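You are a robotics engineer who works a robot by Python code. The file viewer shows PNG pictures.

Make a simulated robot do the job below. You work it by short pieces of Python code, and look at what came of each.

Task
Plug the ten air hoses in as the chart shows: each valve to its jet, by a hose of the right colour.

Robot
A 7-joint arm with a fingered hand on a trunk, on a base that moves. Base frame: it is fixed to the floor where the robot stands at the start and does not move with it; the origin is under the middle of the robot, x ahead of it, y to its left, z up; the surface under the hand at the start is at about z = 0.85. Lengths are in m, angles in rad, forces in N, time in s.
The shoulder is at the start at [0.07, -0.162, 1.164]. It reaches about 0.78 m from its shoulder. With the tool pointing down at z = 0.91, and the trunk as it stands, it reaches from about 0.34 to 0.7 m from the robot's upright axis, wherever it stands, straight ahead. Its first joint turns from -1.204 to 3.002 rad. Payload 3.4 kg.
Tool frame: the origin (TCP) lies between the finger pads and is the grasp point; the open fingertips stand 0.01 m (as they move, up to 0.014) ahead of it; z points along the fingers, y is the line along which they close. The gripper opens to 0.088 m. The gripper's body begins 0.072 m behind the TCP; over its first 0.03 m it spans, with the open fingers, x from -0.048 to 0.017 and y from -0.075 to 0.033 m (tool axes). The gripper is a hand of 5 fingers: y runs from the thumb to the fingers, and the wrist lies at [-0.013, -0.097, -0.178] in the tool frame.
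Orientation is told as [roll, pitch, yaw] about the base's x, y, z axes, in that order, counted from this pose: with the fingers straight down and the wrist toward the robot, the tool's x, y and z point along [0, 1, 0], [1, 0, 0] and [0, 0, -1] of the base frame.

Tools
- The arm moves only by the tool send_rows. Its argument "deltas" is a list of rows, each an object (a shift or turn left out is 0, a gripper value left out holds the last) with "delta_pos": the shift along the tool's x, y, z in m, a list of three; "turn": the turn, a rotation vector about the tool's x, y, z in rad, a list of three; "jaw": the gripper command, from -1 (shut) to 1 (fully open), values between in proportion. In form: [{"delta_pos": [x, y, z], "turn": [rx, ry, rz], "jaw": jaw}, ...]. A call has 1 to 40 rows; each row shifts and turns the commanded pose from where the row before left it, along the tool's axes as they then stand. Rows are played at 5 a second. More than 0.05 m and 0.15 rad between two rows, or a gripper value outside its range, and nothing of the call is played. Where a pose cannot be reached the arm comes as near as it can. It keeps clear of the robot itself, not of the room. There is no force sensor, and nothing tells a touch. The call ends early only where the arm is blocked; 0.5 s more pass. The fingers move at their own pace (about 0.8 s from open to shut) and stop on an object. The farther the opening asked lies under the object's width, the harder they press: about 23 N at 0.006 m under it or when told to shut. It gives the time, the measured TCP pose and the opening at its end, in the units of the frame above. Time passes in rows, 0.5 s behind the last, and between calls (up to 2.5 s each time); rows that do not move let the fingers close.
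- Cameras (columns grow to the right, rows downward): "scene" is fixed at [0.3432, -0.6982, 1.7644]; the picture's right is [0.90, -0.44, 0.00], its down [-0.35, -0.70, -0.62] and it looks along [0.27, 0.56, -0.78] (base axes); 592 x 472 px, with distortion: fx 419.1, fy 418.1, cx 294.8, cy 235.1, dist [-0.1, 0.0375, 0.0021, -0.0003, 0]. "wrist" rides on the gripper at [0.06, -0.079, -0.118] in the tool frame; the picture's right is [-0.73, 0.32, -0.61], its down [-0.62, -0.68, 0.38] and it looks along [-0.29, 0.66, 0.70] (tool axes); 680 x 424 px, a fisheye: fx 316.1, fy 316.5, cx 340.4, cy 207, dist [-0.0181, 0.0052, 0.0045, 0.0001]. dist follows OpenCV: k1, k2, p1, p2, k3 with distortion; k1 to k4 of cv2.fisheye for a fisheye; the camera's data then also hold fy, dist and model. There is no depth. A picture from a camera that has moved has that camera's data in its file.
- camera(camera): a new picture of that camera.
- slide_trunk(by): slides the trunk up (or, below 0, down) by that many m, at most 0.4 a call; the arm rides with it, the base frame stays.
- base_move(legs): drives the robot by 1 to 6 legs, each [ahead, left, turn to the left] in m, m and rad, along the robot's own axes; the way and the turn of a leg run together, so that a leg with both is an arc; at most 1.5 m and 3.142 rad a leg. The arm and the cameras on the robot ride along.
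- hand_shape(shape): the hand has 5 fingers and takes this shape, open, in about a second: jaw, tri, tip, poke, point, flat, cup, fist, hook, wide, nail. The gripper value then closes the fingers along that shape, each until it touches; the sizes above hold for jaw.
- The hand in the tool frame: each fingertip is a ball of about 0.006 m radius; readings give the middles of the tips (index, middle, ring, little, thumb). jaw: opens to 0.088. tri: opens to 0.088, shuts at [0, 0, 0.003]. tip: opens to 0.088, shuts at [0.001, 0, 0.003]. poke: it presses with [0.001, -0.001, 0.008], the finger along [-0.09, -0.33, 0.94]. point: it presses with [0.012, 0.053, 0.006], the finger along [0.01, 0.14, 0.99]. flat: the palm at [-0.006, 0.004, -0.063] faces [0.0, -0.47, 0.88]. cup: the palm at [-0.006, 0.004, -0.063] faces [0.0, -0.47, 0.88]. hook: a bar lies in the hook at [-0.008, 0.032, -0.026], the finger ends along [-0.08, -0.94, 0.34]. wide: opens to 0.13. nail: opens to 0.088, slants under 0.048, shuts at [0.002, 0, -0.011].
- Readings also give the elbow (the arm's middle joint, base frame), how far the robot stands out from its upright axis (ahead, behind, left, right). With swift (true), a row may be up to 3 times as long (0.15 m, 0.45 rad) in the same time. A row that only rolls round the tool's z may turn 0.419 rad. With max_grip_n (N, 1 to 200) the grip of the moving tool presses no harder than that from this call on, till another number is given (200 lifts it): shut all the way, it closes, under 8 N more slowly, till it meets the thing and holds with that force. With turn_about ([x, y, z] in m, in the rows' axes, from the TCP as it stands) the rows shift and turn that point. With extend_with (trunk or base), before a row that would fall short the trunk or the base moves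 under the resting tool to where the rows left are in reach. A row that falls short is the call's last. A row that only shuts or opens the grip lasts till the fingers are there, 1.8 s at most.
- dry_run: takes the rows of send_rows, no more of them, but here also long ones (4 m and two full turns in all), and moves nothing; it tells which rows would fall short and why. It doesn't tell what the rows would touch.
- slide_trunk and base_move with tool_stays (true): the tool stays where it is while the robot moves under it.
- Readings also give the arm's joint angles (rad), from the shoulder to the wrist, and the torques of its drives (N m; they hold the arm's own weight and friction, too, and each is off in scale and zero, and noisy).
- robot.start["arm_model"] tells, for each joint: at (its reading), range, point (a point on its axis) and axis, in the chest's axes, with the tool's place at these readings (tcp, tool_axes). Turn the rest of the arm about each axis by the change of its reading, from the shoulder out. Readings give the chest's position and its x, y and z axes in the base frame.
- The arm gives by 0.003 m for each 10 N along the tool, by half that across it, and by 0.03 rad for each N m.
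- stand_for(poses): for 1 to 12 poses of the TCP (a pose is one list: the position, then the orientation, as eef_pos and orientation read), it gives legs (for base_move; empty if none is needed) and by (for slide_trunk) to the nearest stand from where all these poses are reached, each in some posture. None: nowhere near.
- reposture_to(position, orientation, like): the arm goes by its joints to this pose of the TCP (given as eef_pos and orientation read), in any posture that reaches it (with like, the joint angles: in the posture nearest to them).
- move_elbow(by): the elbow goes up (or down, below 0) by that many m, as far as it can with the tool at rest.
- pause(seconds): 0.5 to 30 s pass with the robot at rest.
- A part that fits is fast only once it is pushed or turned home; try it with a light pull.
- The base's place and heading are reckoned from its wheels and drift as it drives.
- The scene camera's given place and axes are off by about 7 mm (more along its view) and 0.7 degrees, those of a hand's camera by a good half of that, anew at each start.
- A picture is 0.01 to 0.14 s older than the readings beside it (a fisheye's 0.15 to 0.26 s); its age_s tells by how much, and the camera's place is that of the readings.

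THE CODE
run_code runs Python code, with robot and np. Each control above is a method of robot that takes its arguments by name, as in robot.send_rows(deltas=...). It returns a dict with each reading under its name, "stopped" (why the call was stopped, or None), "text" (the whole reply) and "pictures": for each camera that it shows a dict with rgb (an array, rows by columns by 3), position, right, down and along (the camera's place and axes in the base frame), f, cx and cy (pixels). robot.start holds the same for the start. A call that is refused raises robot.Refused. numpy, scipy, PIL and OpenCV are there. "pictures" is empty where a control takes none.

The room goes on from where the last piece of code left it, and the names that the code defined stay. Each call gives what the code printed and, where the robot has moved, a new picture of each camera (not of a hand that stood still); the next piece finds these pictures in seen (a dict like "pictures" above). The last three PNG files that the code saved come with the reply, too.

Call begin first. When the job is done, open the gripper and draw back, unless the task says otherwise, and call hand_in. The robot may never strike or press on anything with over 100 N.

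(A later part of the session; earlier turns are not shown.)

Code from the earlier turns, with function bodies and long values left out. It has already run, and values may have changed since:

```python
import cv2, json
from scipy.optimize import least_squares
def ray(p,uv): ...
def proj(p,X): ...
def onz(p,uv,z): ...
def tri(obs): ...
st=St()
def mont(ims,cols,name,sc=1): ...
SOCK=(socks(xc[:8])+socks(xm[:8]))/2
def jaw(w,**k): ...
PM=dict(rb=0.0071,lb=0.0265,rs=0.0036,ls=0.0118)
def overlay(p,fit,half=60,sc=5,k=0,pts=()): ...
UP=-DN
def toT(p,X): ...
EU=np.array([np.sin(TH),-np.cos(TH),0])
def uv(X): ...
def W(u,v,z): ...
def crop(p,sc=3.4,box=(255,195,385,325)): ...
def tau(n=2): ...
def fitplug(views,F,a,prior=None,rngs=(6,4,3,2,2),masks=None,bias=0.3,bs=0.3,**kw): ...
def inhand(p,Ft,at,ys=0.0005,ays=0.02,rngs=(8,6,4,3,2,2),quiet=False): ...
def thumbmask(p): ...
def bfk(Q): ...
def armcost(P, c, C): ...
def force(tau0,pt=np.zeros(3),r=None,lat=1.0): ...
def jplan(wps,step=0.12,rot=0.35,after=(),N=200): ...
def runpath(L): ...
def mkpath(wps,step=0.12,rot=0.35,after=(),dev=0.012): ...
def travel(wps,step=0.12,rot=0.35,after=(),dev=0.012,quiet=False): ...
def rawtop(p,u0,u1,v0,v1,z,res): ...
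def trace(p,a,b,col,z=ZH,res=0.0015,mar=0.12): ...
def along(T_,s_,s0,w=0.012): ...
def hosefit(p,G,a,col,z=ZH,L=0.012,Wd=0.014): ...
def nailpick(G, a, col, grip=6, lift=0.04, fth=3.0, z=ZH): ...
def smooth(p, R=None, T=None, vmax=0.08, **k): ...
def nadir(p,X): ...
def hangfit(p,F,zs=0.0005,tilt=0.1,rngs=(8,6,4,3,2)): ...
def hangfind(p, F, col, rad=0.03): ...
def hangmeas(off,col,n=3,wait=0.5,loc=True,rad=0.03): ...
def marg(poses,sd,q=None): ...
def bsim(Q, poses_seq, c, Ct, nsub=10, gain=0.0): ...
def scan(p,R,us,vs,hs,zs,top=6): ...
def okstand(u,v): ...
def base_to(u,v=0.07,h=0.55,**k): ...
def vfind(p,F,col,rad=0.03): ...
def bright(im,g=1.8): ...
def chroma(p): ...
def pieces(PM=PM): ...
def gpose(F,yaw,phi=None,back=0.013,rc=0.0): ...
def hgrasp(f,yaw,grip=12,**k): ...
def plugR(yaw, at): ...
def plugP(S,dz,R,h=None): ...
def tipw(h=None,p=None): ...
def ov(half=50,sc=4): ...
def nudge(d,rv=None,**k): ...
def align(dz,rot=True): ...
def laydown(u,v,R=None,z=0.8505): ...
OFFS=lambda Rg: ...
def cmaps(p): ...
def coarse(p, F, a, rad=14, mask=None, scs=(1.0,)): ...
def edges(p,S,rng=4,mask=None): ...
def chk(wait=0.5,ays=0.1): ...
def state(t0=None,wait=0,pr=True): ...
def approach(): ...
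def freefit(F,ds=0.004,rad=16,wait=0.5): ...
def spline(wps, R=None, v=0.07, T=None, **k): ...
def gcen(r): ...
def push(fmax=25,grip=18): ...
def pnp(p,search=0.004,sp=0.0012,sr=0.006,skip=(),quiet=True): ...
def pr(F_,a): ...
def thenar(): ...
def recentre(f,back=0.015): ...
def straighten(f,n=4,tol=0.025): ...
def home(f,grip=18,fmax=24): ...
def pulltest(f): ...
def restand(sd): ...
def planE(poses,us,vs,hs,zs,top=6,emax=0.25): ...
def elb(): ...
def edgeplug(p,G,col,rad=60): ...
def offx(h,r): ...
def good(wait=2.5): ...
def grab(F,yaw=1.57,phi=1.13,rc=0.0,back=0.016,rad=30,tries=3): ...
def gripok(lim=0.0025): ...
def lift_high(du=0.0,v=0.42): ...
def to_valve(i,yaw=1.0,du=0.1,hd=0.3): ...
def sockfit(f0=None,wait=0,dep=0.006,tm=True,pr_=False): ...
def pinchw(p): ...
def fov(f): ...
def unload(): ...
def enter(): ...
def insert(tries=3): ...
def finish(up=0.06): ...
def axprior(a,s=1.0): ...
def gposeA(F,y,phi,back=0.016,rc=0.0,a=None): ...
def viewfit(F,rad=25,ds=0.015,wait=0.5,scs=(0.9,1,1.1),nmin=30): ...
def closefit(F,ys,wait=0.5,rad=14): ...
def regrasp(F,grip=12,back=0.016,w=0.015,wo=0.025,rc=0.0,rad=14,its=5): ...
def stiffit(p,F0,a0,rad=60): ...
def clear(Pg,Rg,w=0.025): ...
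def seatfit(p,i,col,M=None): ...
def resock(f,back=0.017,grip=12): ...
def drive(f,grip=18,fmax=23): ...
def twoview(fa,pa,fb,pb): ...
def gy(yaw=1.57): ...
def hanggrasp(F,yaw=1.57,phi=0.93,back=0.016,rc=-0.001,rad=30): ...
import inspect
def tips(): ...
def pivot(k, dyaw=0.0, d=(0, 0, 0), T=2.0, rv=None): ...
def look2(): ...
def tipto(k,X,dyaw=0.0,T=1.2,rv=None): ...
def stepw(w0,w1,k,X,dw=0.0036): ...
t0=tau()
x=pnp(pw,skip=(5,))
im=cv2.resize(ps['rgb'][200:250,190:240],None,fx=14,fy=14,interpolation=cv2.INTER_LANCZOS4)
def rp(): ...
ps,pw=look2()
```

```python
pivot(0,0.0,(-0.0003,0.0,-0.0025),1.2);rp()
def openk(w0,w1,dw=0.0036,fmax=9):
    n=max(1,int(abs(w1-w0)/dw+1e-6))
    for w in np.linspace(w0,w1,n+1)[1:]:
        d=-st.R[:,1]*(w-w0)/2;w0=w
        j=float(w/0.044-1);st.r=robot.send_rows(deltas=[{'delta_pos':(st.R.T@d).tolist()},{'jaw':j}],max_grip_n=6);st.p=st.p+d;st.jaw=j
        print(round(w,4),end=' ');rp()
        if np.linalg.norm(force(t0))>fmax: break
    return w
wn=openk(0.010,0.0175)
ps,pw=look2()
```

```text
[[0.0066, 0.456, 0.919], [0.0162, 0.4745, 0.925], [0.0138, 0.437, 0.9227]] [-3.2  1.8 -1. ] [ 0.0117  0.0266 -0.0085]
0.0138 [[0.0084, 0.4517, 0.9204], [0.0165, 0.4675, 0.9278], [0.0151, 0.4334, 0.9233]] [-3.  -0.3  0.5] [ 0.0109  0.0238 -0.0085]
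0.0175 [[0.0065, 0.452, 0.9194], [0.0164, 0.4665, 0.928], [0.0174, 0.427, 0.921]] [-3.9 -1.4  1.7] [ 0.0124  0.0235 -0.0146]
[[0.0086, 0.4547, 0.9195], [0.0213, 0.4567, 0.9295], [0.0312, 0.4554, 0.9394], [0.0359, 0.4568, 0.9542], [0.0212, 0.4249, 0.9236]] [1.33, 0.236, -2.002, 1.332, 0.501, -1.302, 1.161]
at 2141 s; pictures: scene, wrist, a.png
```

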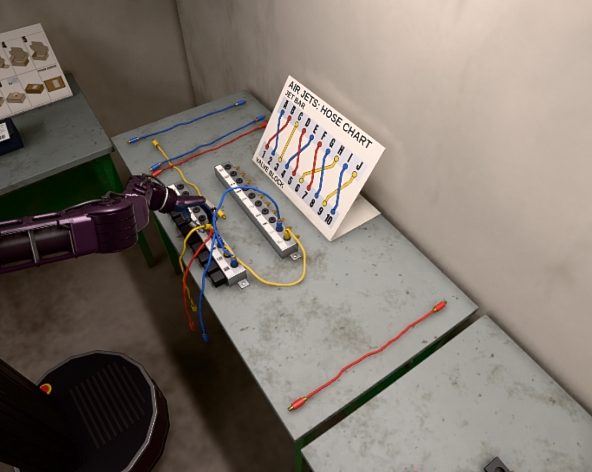

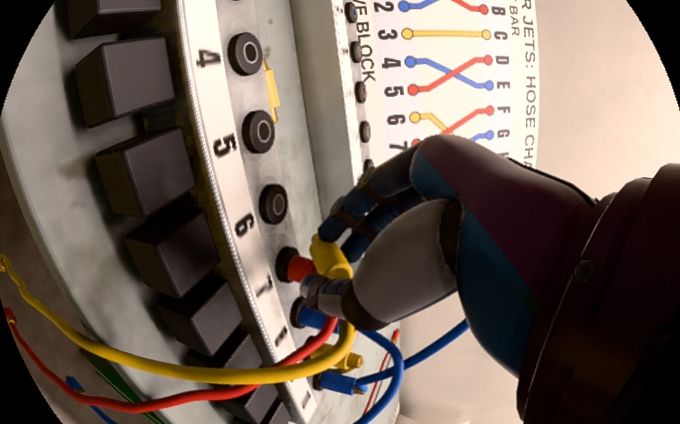

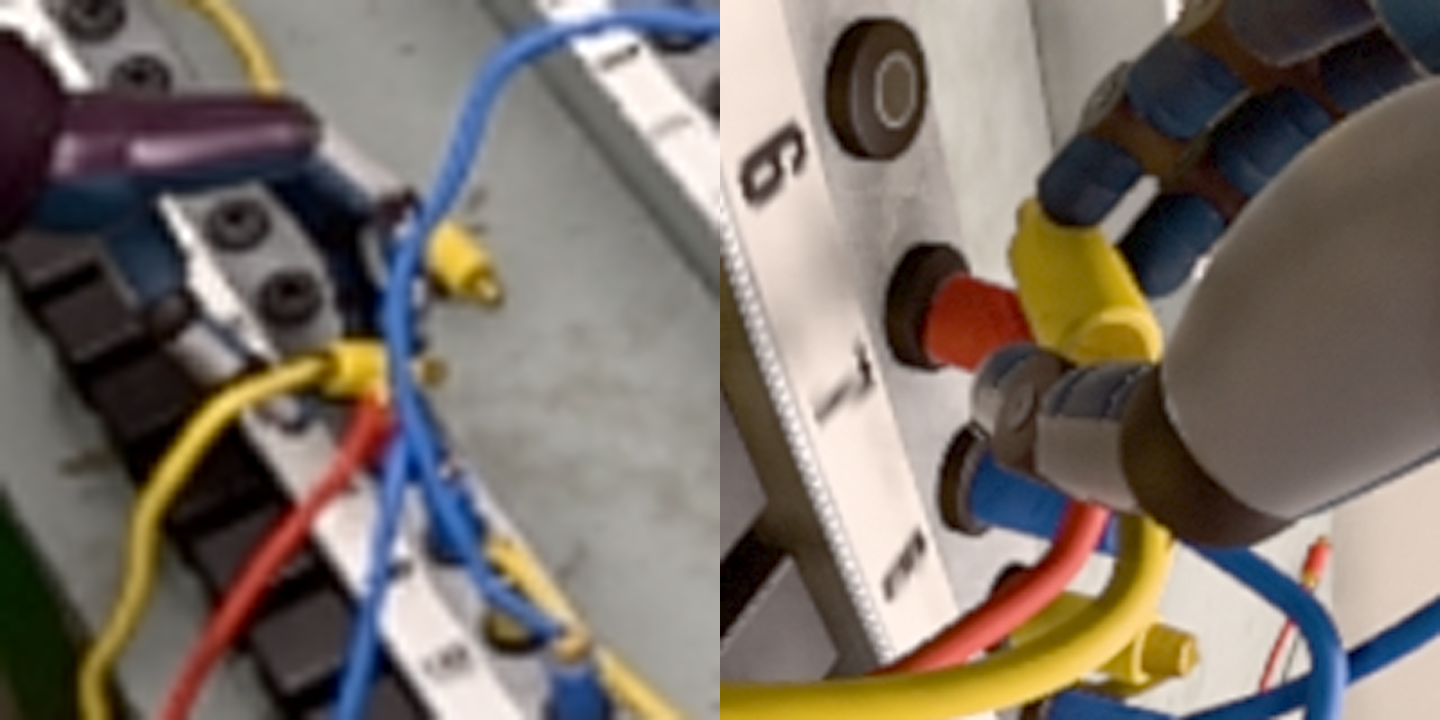

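```python
x=pnp(pw,skip=(5,));print('pnp',x)
T_=np.array([pw['fp']+pw['fR']@np.array(x) for x in st.r['fingertips']]);print('vis tips',np.round([uv(t) for t in T_],4).tolist(),np.array(st.r['fingertips']).tolist(),uv(force(t0)))
wz=lambda x,y:(230+(x-720)/3.6,180+y/3.6);sz=lambda x,y:(170+x/9-0.45,185+y/9-0.45)
Xr,e=tri([(ps,sz(335,366)),(pw,wz(1115,340))]);print(uv(Xr),e)
Xt,e=tri([(ps,sz(435,372)),(pw,wz(1028,208))]);print(uv(Xt),e,np.linalg.norm(Xt-Xr))
a=(Xt-Xr)/np.linalg.norm(Xt-Xr);X=Xr+a*0.026
f=fitplug([pw],X,a,prior=lambda F_,a_:np.r_[(F_-X)/0.003,(a_-a)/0.15],rngs=(7,5,4,3,2),masks=[thumbmask(pw)]);print(uv(f['F']),uv(f['a']),f['n'],f['rms'])
print('tool',toT(pw,f['F']),pw['fR'].T@f['a'],toT(pw,f['F']-f['a']*0.026))
for t in T_: d=t-f['F'];print(round(d@f['a']*1000,1),np.round(uv(d-f['a']*(d@f['a']))*1000,1),round(np.linalg.norm(d-f['a']*(d@f['a']))*1000,1))
im=overlay(ps,{'F':f['F'],'a':f['a']},25,14,pts=T_)
mont([bright(overlay(pw,f,58,6,pts=T_),1.8),im],2,'a.png')
```

```text
pnp [-0.0002  0.0019 -0.0001 -0.      0.0001  0.0009]
vis tips [[0.0062, 0.4548, 0.9185], [0.019, 0.4569, 0.9284], [0.0289, 0.4556, 0.9384], [0.0336, 0.457, 0.9532], [0.0189, 0.425, 0.9225]] [[0.0062, 0.0168, 0.003], [-0.01, 0.0152, 0.0026], [-0.0233, 0.0112, -0.0001], [-0.036, 0.0115, -0.0091], [0.0008, -0.0153, 0.0012]] [-1.3646 -2.0727  0.1778]
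[0.0204 0.4399 0.9296] [0.5707354741622276, 3.154964261420359]
[0.019  0.4692 0.9043] [1.0627262798602795, 4.9970943079022465] 0.03873556547769053
[0.0185 0.4533 0.9144] [ 0.2467  0.8066 -0.5372] 43 0.4348924352414848
tool [-0.0005  0.0116  0.0129] [-0.0542  0.6865  0.7251] [ 0.0009 -0.0063 -0.0059]
-4.0 [-11.3   4.8   1.9] 12.4
-4.5 [ 1.6  7.2 11.6] 13.7
-8.5 [12.5  9.1 19.4] 24.8
-14.1 [18.5 15.1 31.2] 39.3
-27.0 [ 7.  -6.4 -6.4] 11.5
at 2141 s; pictures: a.png
```

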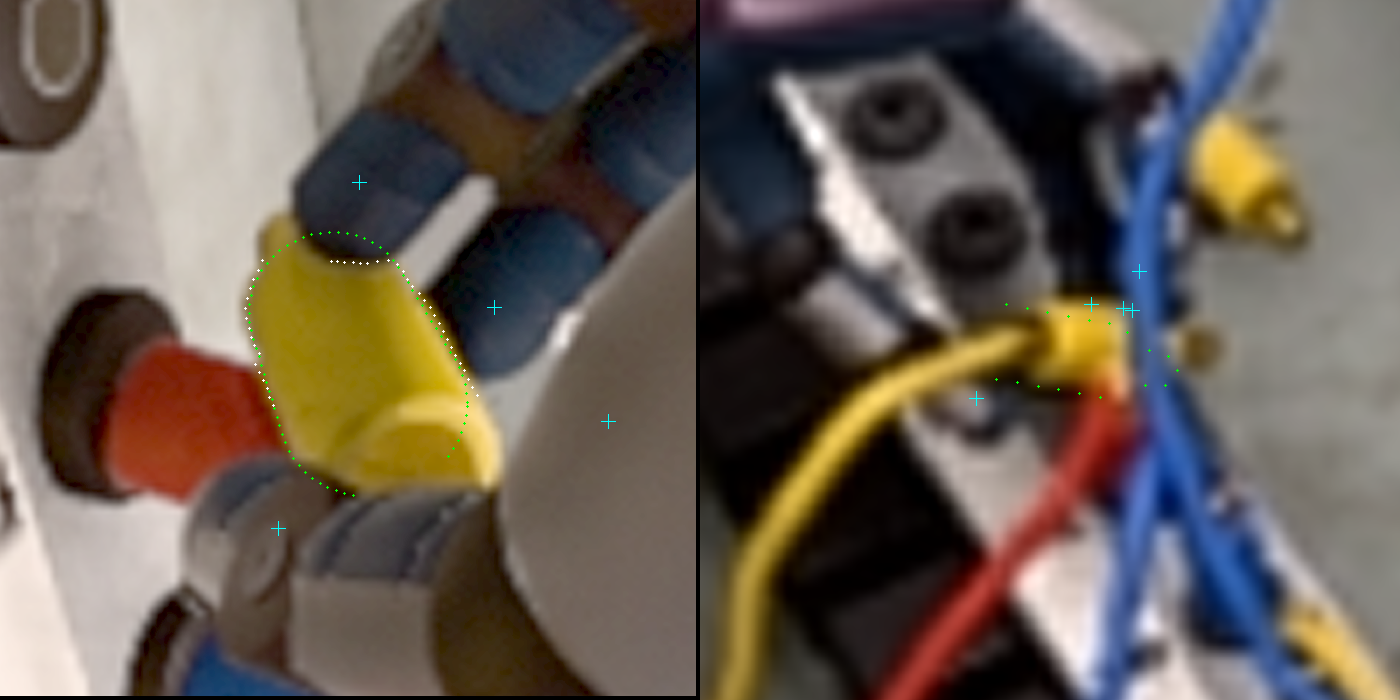

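```python
e_=np.cross(st.R[:,1],UP);e_/=np.linalg.norm(e_);print(uv(e_))
pivot(0,0,(0.0002,0.001,0.0),2.0,rv=e_*0.22);rp()
ps,pw=look2()
```

```text
[0.9563 0.2923 0.    ]
[[0.0066, 0.4567, 0.9202], [0.0195, 0.4561, 0.9282], [0.0168, 0.4305, 0.9172]] [-2.6 -2.2 -0.2] [ 0.0168  0.0144 -0.0111]
[[0.0083, 0.4567, 0.9194], [0.0203, 0.4562, 0.9277], [0.0314, 0.4511, 0.9374], [0.0363, 0.4517, 0.9534], [0.0189, 0.4296, 0.9176]] [1.29, 0.258, -2.059, 1.407, 0.251, -1.37, 1.407]
at 2147 s; pictures: scene, wrist, a.png
```

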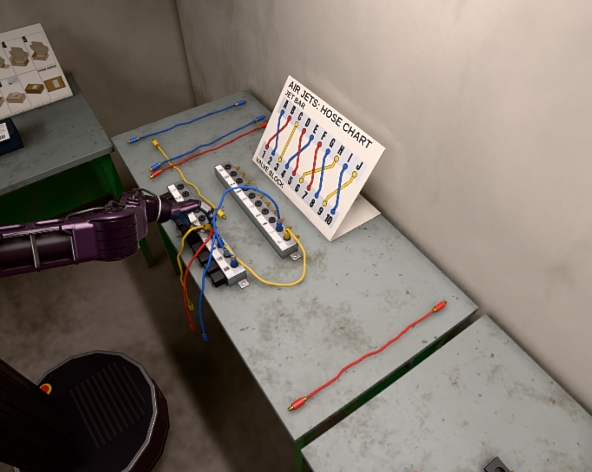

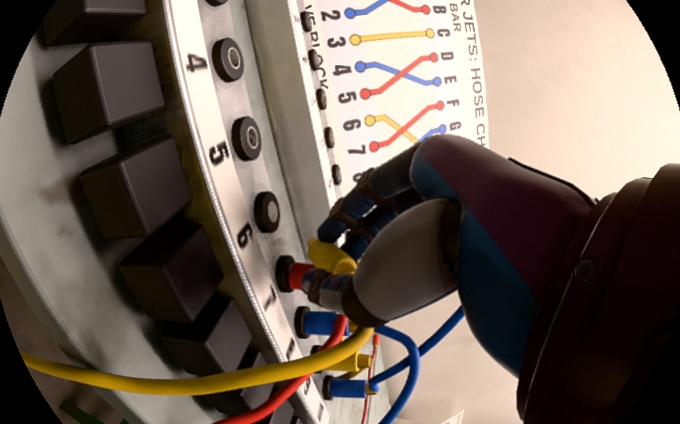

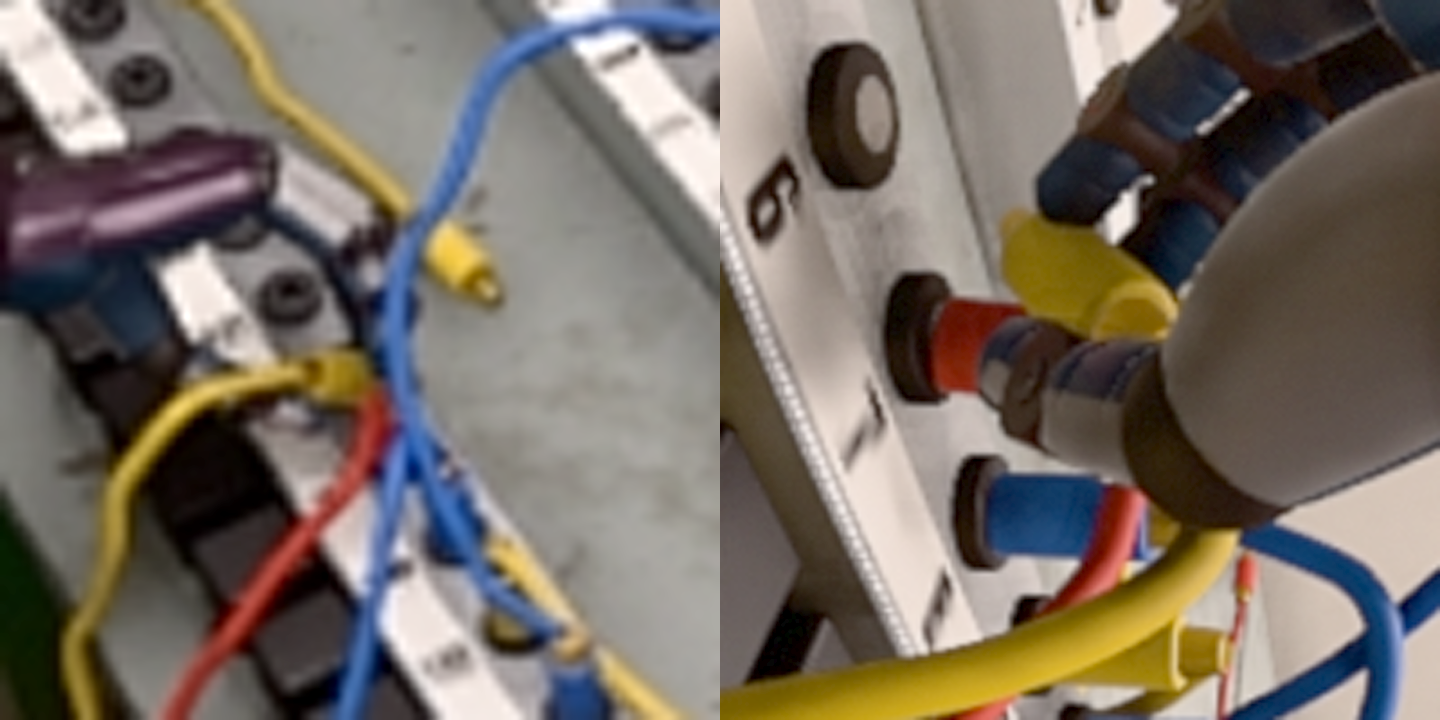

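```python
x=pnp(pw,skip=(5,));print('pnp',x)
T_=np.array([pw['fp']+pw['fR']@np.array(x) for x in st.r['fingertips']]);print('vis tips',np.round([uv(t) for t in T_],4).tolist(),np.array(st.r['fingertips']).tolist(),uv(force(t0)))
Xr,e=tri([(ps,sz(322,372)),(pw,wz(1138,318))]);print(uv(Xr),e)
d=ray(pw,wz(1010,220))[0];ss=np.linspace(0.1,0.2,201);Xs=pw['position']+ss[:,None]*d;k=np.argmin(abs(np.linalg.norm(Xs-Xr,axis=1)-0.0375)+(Xs[:,2]>Xr[2]-0.015)+(ss<(Xr-pw['position'])@d));Xt=Xs[k];print(uv(Xt))
a=(Xt-Xr)/np.linalg.norm(Xt-Xr);X=Xr+a*0.026;print(uv(a))
print('tool',toT(pw,X),pw['fR'].T@a,toT(pw,Xr))
for t in T_: d=t-Xr;print(round(d@a*1000,1),np.round(uv(d-a*(d@a))*1000,1),round(np.linalg.norm(d-a*(d@a))*1000,1))
f={'F':X,'a':a}
mont([bright(overlay(pw,f,58,6,pts=T_),1.8),overlay(ps,f,25,14,pts=T_)],2,'a.png')
```

```text
pnp: none
pnp None
vis tips [[0.0084, 0.4563, 0.9196], [0.0204, 0.4558, 0.9279], [0.0315, 0.4507, 0.9376], [0.0364, 0.4512, 0.9536], [0.0191, 0.4292, 0.9178]] [[0.0056, 0.0164, 0.0037], [-0.0088, 0.0144, 0.0032], [-0.0229, 0.0087, -0.0005], [-0.0362, 0.0116, -0.0103], [0.0009, -0.0123, 0.0009]] [-2.6897 -2.3593  1.584 ]
[0.0186 0.4371 0.9296] [0.12800633727499214, 0.7302007519207614]
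[0.019  0.4656 0.9051]
[ 0.0109  0.7586 -0.6515]
tool [0.0012 0.0122 0.0147] [0.2892 0.548  0.7849] [-0.0063 -0.002  -0.0057]
20.9 [-10.4   3.3   3.7] 11.5
15.3 [1.7 7.1 8.3] 11.0
5.2 [12.9  9.6 11.4] 19.7
-4.8 [17.9 17.7 21. ] 32.8
1.6 [  0.5  -9.2 -10.7] 14.1
at 2147 s; pictures: a.png
```

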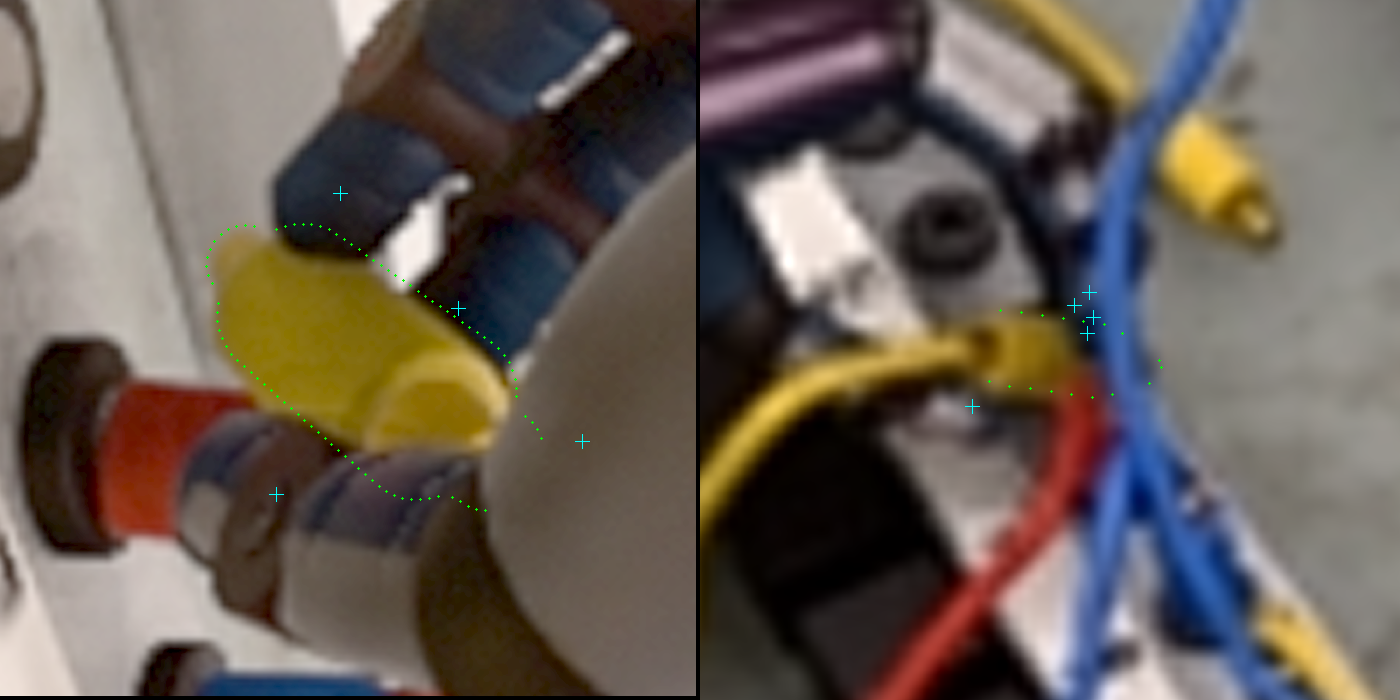

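```python
jaw(0.0,max_grip_n=7);rp()
ps,pw=look2();print(np.array(st.r['fingertips']).tolist(),st.r['grip_width'])
```

```text
[[0.0066, 0.4574, 0.9192], [0.0193, 0.4566, 0.928], [0.0155, 0.4312, 0.9175]] [-2.7 -1.5  1.3] [ 0.0167  0.0144 -0.0106]
[[0.0086, 0.4537, 0.9183], [0.0228, 0.4534, 0.9265], [0.0321, 0.4502, 0.9362], [0.0374, 0.4497, 0.9519], [0.0177, 0.4309, 0.9163]] [1.29, 0.258, -2.059, 1.407, 0.25, -1.368, 1.408]
[[0.0061, 0.0146, 0.0027], [-0.0101, 0.0121, 0.0034], [-0.0229, 0.0087, -0.0005], [-0.0362, 0.0104, -0.0102], [0.0023, -0.0097, 0.0007]] 0.0157
at 2149 s; pictures: scene, wrist, a.png
```

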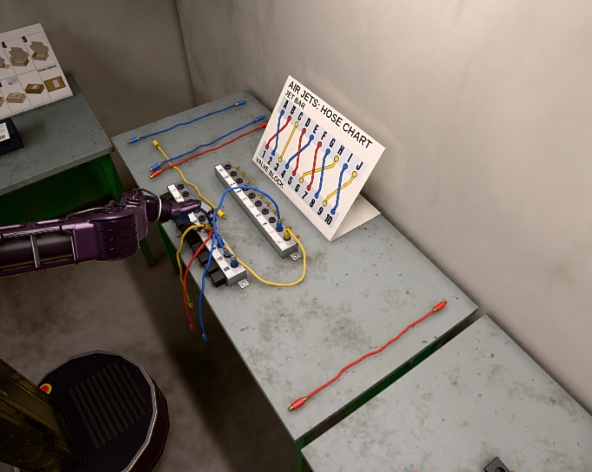

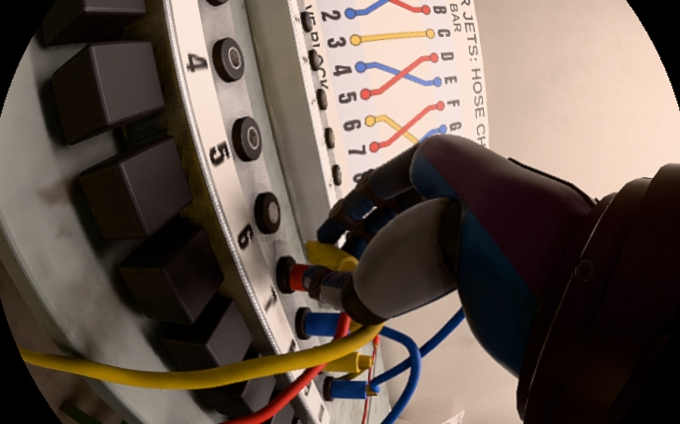

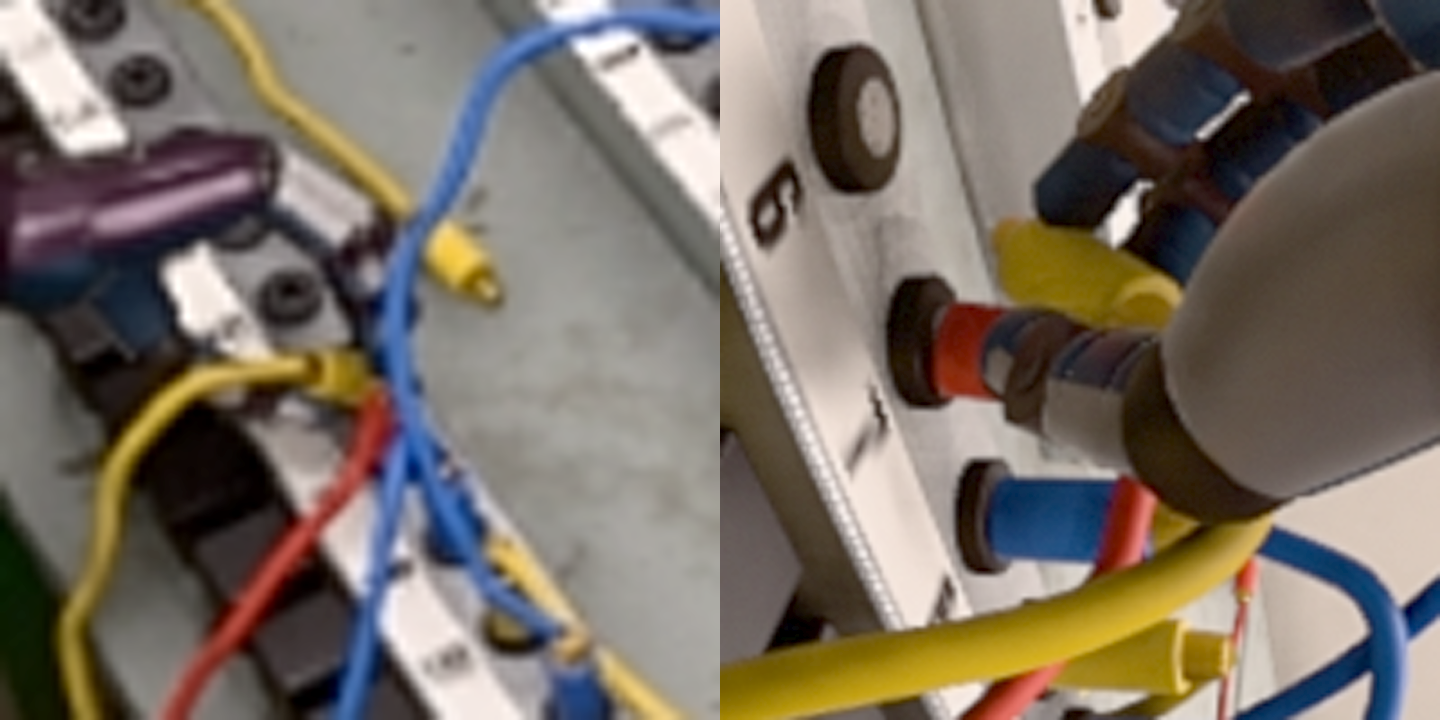

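```python
jaw(0.0,max_grip_n=11);st.r=robot.pause(seconds=0.7);rp();print(np.array(st.r['fingertips']).tolist(),st.r['grip_width'])
pivot(0,0,(-0.003,0.0,0.0),1.2);rp()
ps,pw=look2();print(np.array(st.r['fingertips']).tolist(),st.r['grip_width'])
```

```text
[[0.0078, 0.4532, 0.9187], [0.021, 0.4524, 0.9278], [0.0155, 0.4328, 0.9173]] [-3.4 -0.4 -0.3] [ 0.014   0.0115 -0.0075]
[[0.006, 0.014, 0.0032], [-0.0099, 0.0115, 0.0026], [-0.0229, 0.0087, -0.0005], [-0.0364, 0.0096, -0.0108], [0.0027, -0.0075, 0.001]] 0.0134
[[0.0075, 0.4521, 0.9186], [0.0202, 0.4541, 0.9278], [0.0137, 0.4344, 0.9175]] [-1.6 -0.7 -0.3] [ 0.0111  0.0115 -0.0073]
[[0.0082, 0.4518, 0.918], [0.0209, 0.4538, 0.9272], [0.0313, 0.451, 0.9364], [0.0361, 0.4486, 0.9508], [0.0144, 0.4342, 0.9169]] [1.286, 0.251, -2.056, 1.4, 0.255, -1.372, 1.405]
[[0.0059, 0.0111, 0.0026], [-0.0099, 0.0115, 0.0026], [-0.0234, 0.0081, -0.0002], [-0.0354, 0.0079, -0.0098], [0.0033, -0.0073, 0.0003]] 0.013
at 2157 s; pictures: scene, wrist, a.png
```

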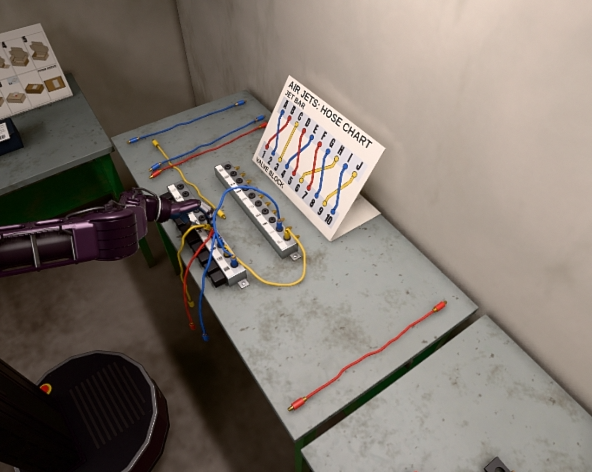

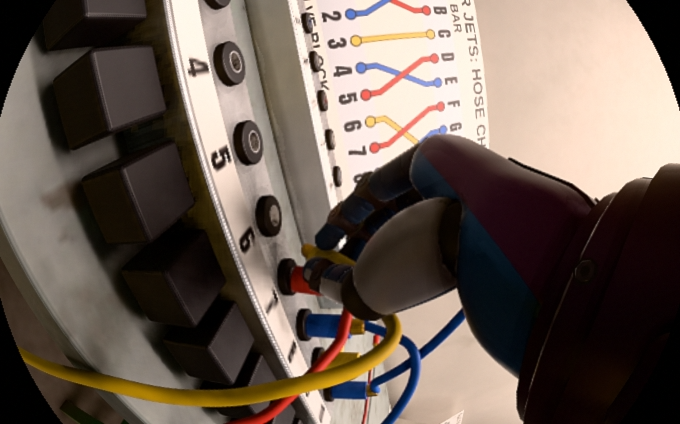

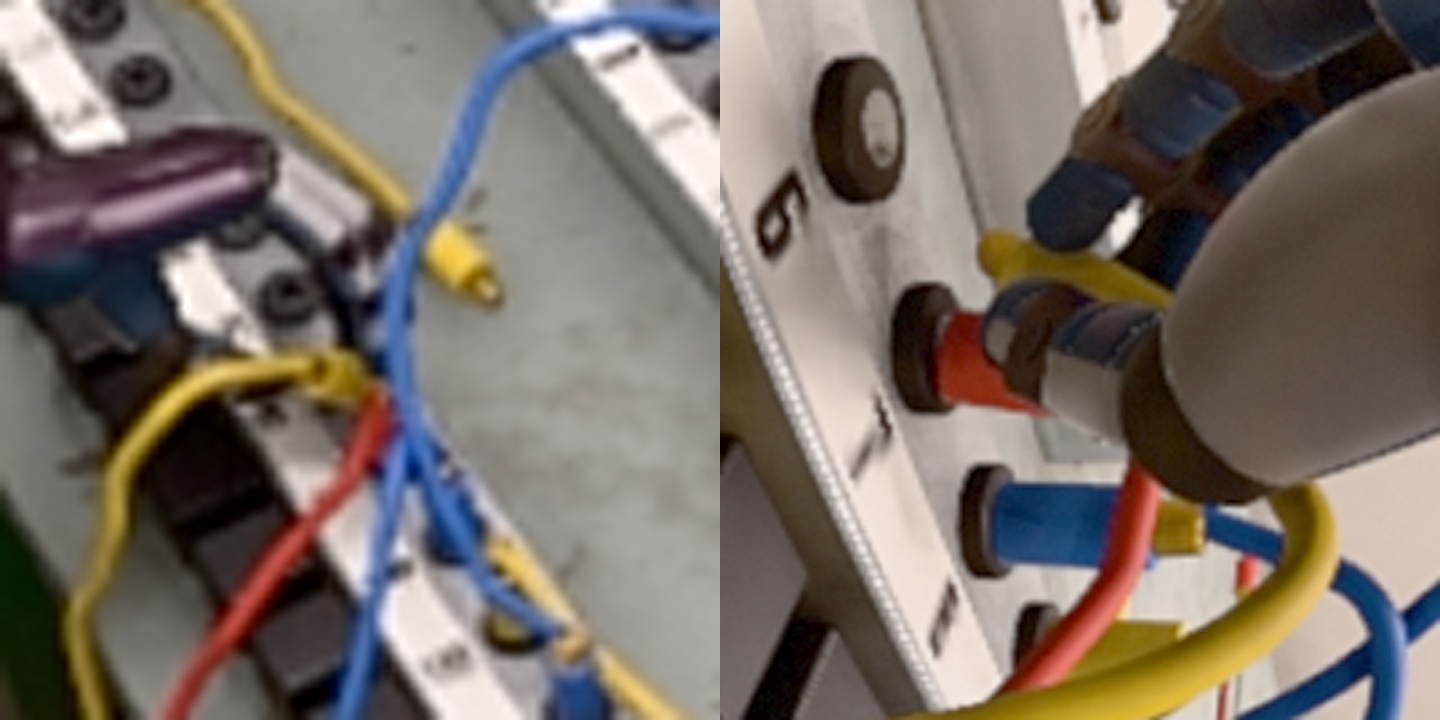

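```python
x=pnp(pw,skip=(5,));print('pnp',x)
T_=np.array([pw['fp']+pw['fR']@np.array(x) for x in st.r['fingertips']]);print('vis tips',np.round([uv(t) for t in T_],4).tolist())
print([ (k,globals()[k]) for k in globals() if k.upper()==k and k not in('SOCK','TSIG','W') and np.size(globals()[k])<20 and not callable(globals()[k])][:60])
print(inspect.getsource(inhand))
im=cv2.resize(ps['rgb'][205:245,185:225],None,fx=18,fy=18,interpolation=cv2.INTER_LANCZOS4)
for X in [SOCK[5],SOCK[6],SOCK[6]+UP*0.026]+list(T_):
    q=(proj(ps,X)[0]-[185,205]+0.5)*18;cv2.drawMarker(im,(int(q[0]),int(q[1])),(0,255,0),0,14,1)
mont([bright(im,1.6),bright(crop(pw,8,(285,215,375,305)),2.4)],2,'a.png')
```

```text
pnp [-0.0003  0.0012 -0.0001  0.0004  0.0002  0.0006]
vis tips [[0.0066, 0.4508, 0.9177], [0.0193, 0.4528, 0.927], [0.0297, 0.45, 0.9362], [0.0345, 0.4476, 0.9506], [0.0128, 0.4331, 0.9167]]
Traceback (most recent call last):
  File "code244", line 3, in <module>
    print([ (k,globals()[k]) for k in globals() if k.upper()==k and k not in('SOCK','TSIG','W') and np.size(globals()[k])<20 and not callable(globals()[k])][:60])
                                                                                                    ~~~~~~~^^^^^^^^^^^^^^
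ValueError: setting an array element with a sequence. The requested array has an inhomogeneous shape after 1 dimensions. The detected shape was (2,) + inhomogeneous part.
at 2157 s; pictures: none, as the robot has not moved
```

```python
im=cv2.resize(ps['rgb'][205:245,185:225],None,fx=18,fy=18,interpolation=cv2.INTER_LANCZOS4)
for X in [SOCK[5],SOCK[6],SOCK[6]+UP*0.026]+list(T_):
    q=(proj(ps,X)[0]-[185,205]+0.5)*18;cv2.drawMarker(im,(int(q[0]),int(q[1])),(0,255,0),0,14,1)
mont([bright(im,1.6),bright(crop(pw,8,(285,215,375,305)),2.4)],2,'a.png')
```

```text
at 2157 s; pictures: a.png
```

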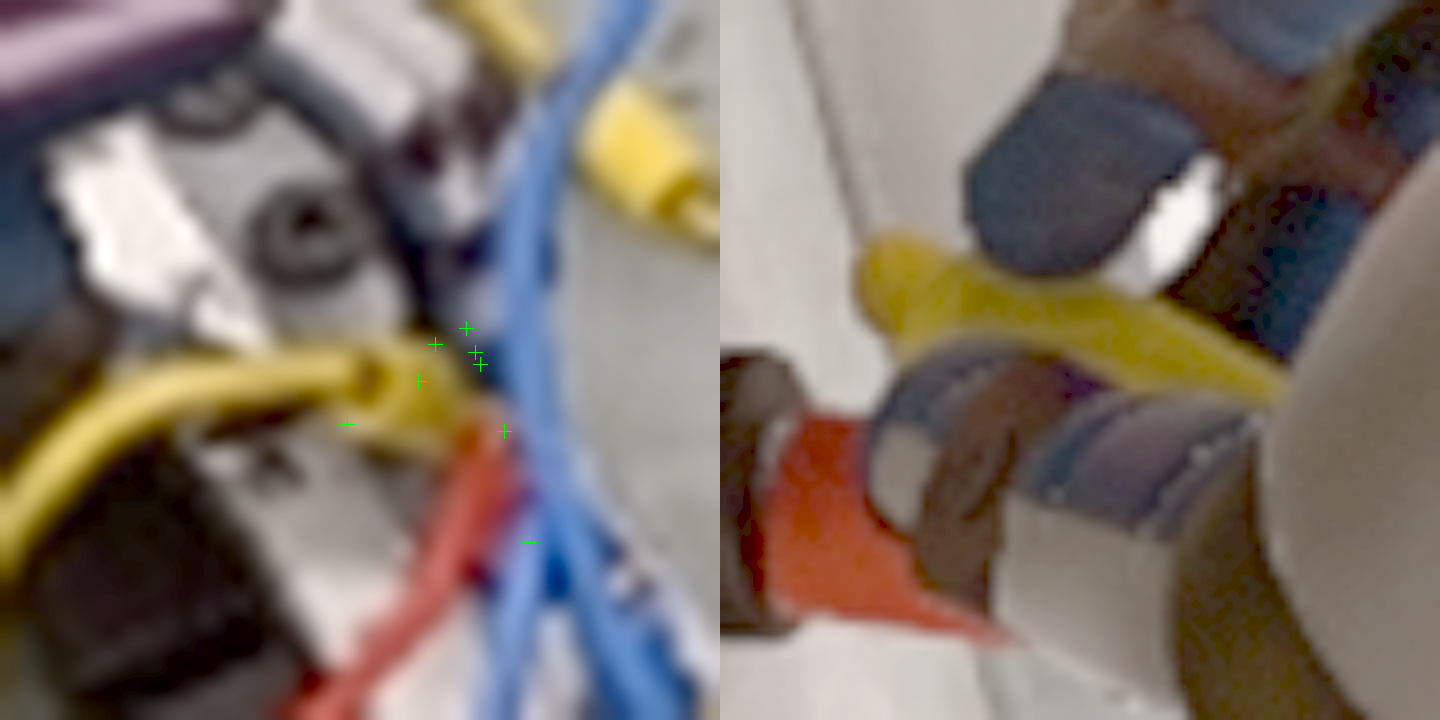

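```python
print(PM)
L=PM['ls']+PM.get('lb',0.022)
qs=(205.9,225.9);qw=(306.0,249.8)
def resid(x):
    Xr=W(*x[:3]);a=W(x[3],x[4],-1);a=a/np.linalg.norm(a);Xt=Xr+a*(L-0.003)
    dist=lambda t:np.linalg.norm(np.cross(t-Xr,a))
    top=np.array([(285+(1190-720)/8-0.5,215+310/8-0.5),(285+(1275-720)/8-0.5,215+365/8-0.5)])
    dl=[abs((np.cross(ray(pw,q)[0],a)/np.linalg.norm(np.cross(ray(pw,q)[0],a)))@(Xr-pw['position']))-PM.get('rb',0.0065) for q in top]
    return np.r_[(proj(ps,Xr)[0]-qs)/1.2,(proj(pw,Xt)[0]-qw)/1.0,np.array(dl)/0.0005,(dist(T_[4])-0.012)/0.001,(dist(T_[1])-0.012)/0.001]
o=least_squares(resid,[0.018,0.44,0.93,0,0.4],x_scale=[0.001]*3+[0.1]*2);x=o.x;print(x,np.round(o.fun,1))
Xr=W(*x[:3]);a=W(x[3],x[4],-1);a/=np.linalg.norm(a);X=Xr+a*(L-PM['ls'])
for t in list(T_)+[SOCK[6]+UP*0.02,SOCK[6]+UP*0.01]: d=t-Xr;print(round(d@a*1000,1),np.round(uv(d-a*(d@a))*1000,1),round(np.linalg.norm(d-a*(d@a))*1000,1))
print('tool',toT(pw,X),pw['fR'].T@a)
f={'F':X,'a':a}
mont([bright(overlay(pw,f,58,6,pts=T_),2),overlay(ps,f,25,14,pts=T_)],2,'a.png')
```

```text
{'rb': 0.0071, 'lb': 0.026, 'rs': 0.0034, 'ls': 0.0123}
[0.018  0.4369 0.928  0.0318 0.9012] [-0.5  0.1 -0.  -0.1  0.8 -0.5 -0.4 -0.8]
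16.6 [-11.8   2.8   2.1] 12.3
11.4 [1.  8.3 7.5] 11.2
3.0 [11.6 11.1 10.4] 19.2
-9.2 [16.7 16.9 15.8] 28.6
5.7 [-5.4 -7.6 -7. ] 11.6
20.2 [11.1  0.8  1.1] 11.2
27.6 [11.  -4.1 -3.4] 12.2
tool [0.0011 0.0088 0.0171] [0.3421 0.4407 0.8299]
at 2157 s; pictures: a.png
```

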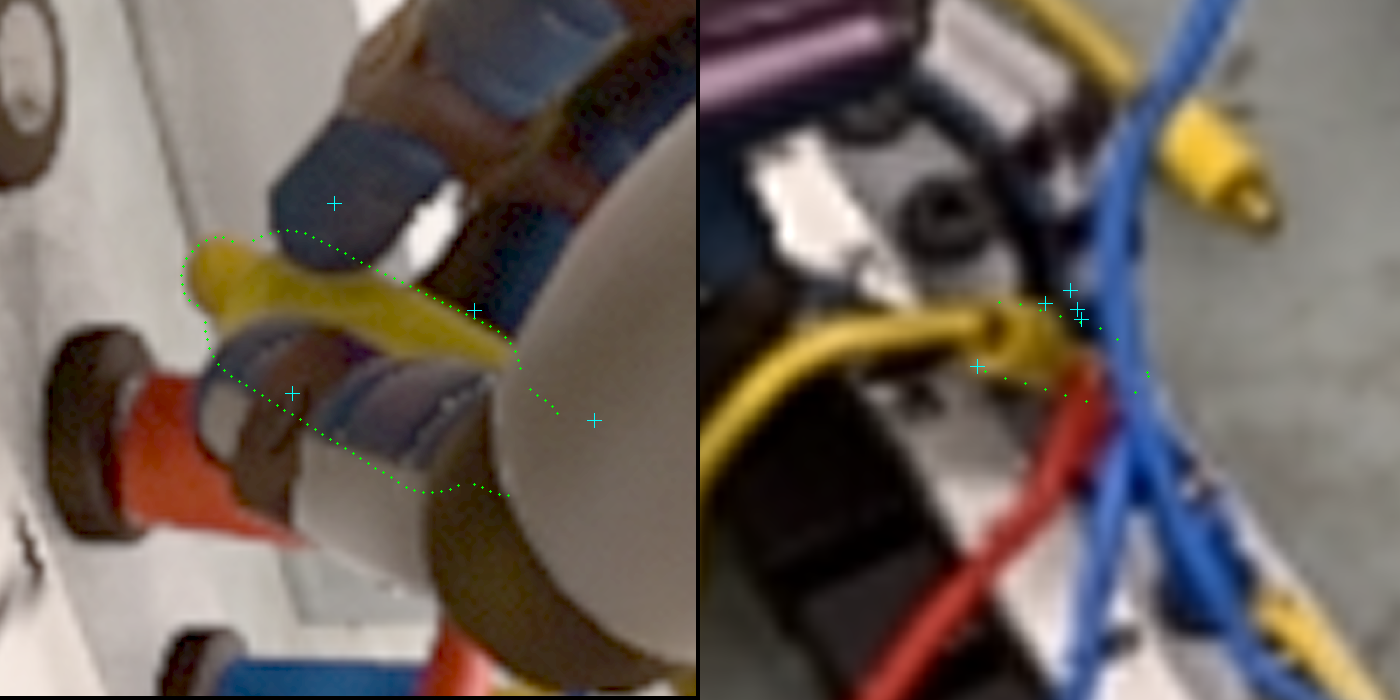

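```python
pivot(0,0,(0.0025,0.0,0.0),1.2);rp()
d=-st.R[:,1]*0.002+EU*0.0007
j=float(0.0175/0.044-1);st.r=robot.send_rows(deltas=[{'delta_pos':(st.R.T@d).tolist()},{'jaw':j}],max_grip_n=6);st.p=st.p+d;st.jaw=j;rp()
ps,pw=look2();rp()
```

```text
[[0.0075, 0.4448, 0.9199], [0.0191, 0.4496, 0.9284], [0.0109, 0.4348, 0.9184]] [-4.6 -3.8  1.6] [ 0.0057  0.0088 -0.0049]
[[0.0105, 0.452, 0.919], [0.0219, 0.4525, 0.9278], [0.0217, 0.4247, 0.9159]] [-0.1 -4.2  3.1] [ 0.0152  0.0144 -0.0141]
[[0.0133, 0.4525, 0.9167], [0.0255, 0.4566, 0.9262], [0.033, 0.4555, 0.9373], [0.0381, 0.4545, 0.9531], [0.0255, 0.425, 0.9148]] [1.285, 0.262, -2.059, 1.412, 0.246, -1.377, 1.408]
[[0.0124, 0.4527, 0.9173], [0.0246, 0.4568, 0.9268], [0.0246, 0.4252, 0.9154]] [ 2.3 -3.2  1.8] [ 0.014   0.0166 -0.0154]
at 2165 s; pictures: scene, wrist, a.png
```

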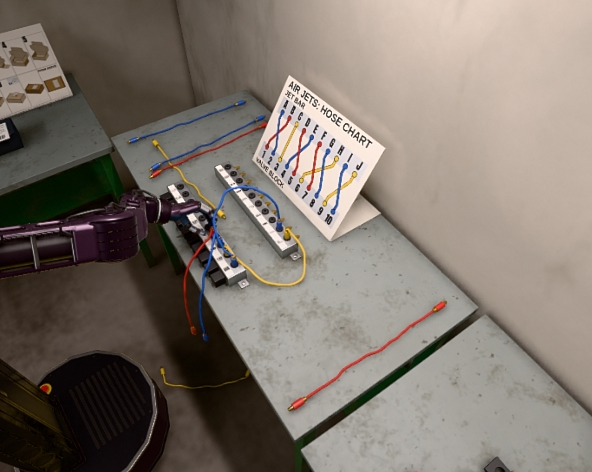

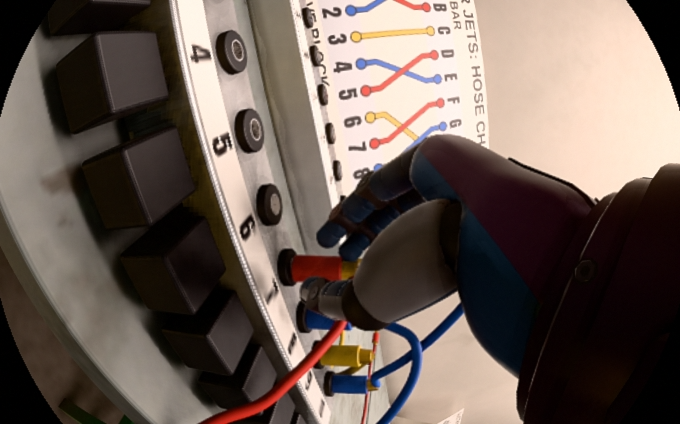

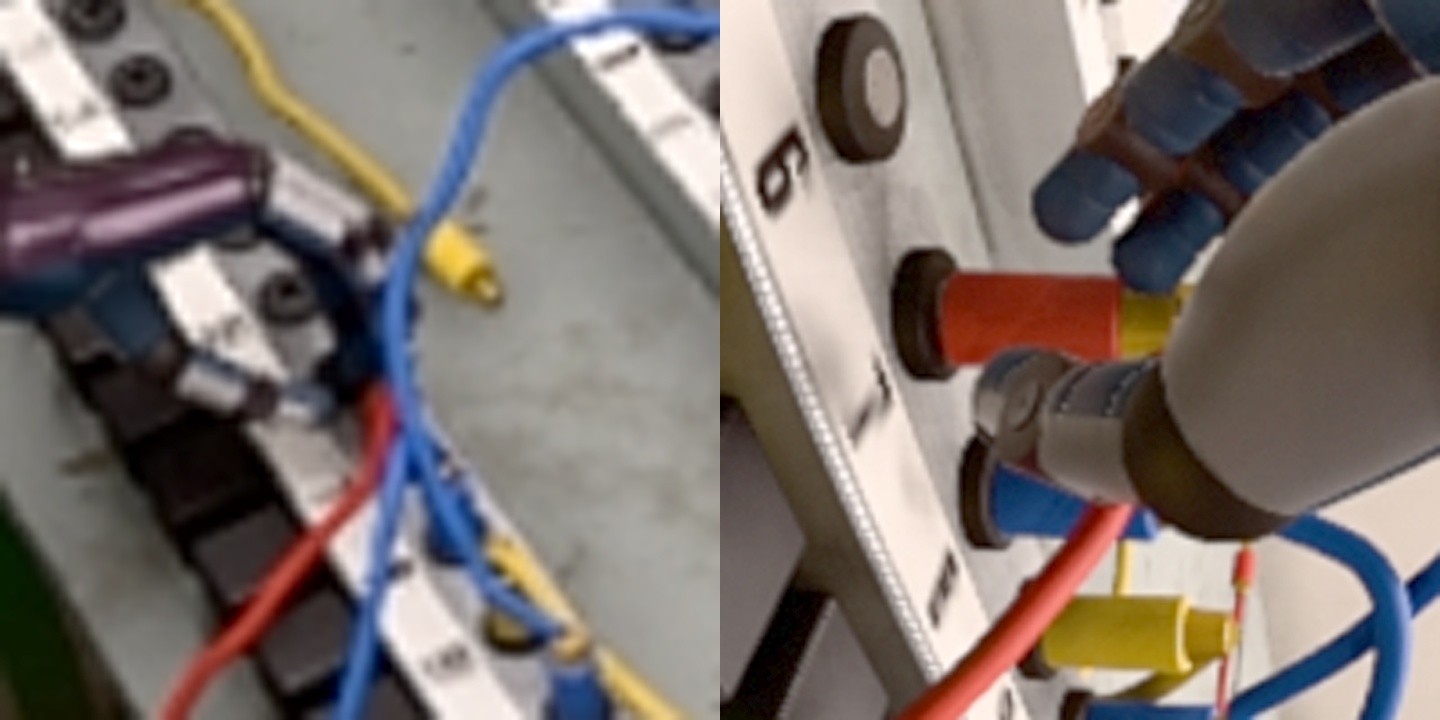

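```python
jaw(0.024,max_grip_n=12)
smooth(st.p-EU*0.02+UP*0.005,T=1.6);smooth(st.p+UP*0.06-EU*0.02,plugR(0.8,np.array([0.58,0,0.81])),T=2.4)
import linecache
ks=sorted([k for k in linecache.cache if k.startswith('code')],key=lambda k:int(k[4:]))
print(len(ks),ks[:3],ks[-3:])
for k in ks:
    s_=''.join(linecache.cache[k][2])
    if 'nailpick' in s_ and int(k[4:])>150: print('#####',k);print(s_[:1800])
```

```text
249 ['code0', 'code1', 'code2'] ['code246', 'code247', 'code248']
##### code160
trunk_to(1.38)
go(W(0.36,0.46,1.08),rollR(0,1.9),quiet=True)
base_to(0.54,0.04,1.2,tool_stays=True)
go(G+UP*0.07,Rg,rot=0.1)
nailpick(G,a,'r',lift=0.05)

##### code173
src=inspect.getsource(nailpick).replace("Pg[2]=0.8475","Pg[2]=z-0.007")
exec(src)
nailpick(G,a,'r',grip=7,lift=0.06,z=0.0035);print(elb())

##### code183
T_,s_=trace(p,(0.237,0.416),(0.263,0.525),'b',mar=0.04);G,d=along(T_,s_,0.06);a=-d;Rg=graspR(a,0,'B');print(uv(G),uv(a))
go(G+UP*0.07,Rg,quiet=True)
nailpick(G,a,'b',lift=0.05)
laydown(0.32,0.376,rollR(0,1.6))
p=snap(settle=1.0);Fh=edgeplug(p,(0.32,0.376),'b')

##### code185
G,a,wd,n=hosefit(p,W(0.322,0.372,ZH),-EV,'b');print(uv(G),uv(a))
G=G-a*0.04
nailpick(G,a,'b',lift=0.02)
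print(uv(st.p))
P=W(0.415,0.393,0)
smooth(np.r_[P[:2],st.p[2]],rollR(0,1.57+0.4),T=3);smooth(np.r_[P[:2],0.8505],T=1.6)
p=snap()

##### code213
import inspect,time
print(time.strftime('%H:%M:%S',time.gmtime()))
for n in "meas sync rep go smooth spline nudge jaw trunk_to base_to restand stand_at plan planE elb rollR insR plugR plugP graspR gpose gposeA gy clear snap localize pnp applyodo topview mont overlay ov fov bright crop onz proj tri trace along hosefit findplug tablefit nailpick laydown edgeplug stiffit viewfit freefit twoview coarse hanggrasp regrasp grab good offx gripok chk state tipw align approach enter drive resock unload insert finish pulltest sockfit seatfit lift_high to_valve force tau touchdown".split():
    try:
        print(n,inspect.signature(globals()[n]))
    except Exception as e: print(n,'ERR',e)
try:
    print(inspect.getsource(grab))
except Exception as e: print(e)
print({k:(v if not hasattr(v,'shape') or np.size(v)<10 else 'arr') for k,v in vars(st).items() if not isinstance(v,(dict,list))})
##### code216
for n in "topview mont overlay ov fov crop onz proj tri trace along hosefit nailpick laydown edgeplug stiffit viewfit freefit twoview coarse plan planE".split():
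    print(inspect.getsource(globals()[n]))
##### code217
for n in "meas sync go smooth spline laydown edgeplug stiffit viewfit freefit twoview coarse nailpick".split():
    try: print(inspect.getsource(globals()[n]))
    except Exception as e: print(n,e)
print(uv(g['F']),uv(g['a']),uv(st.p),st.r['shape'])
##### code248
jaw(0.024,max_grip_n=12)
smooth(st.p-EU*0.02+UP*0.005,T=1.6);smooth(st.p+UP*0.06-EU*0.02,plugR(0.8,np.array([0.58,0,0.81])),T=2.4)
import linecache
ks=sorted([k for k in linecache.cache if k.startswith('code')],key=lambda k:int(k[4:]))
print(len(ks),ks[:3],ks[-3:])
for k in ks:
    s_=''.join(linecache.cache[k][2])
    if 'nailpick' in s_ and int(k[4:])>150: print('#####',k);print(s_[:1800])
at 2173 s; pictures: scene, wrist
```

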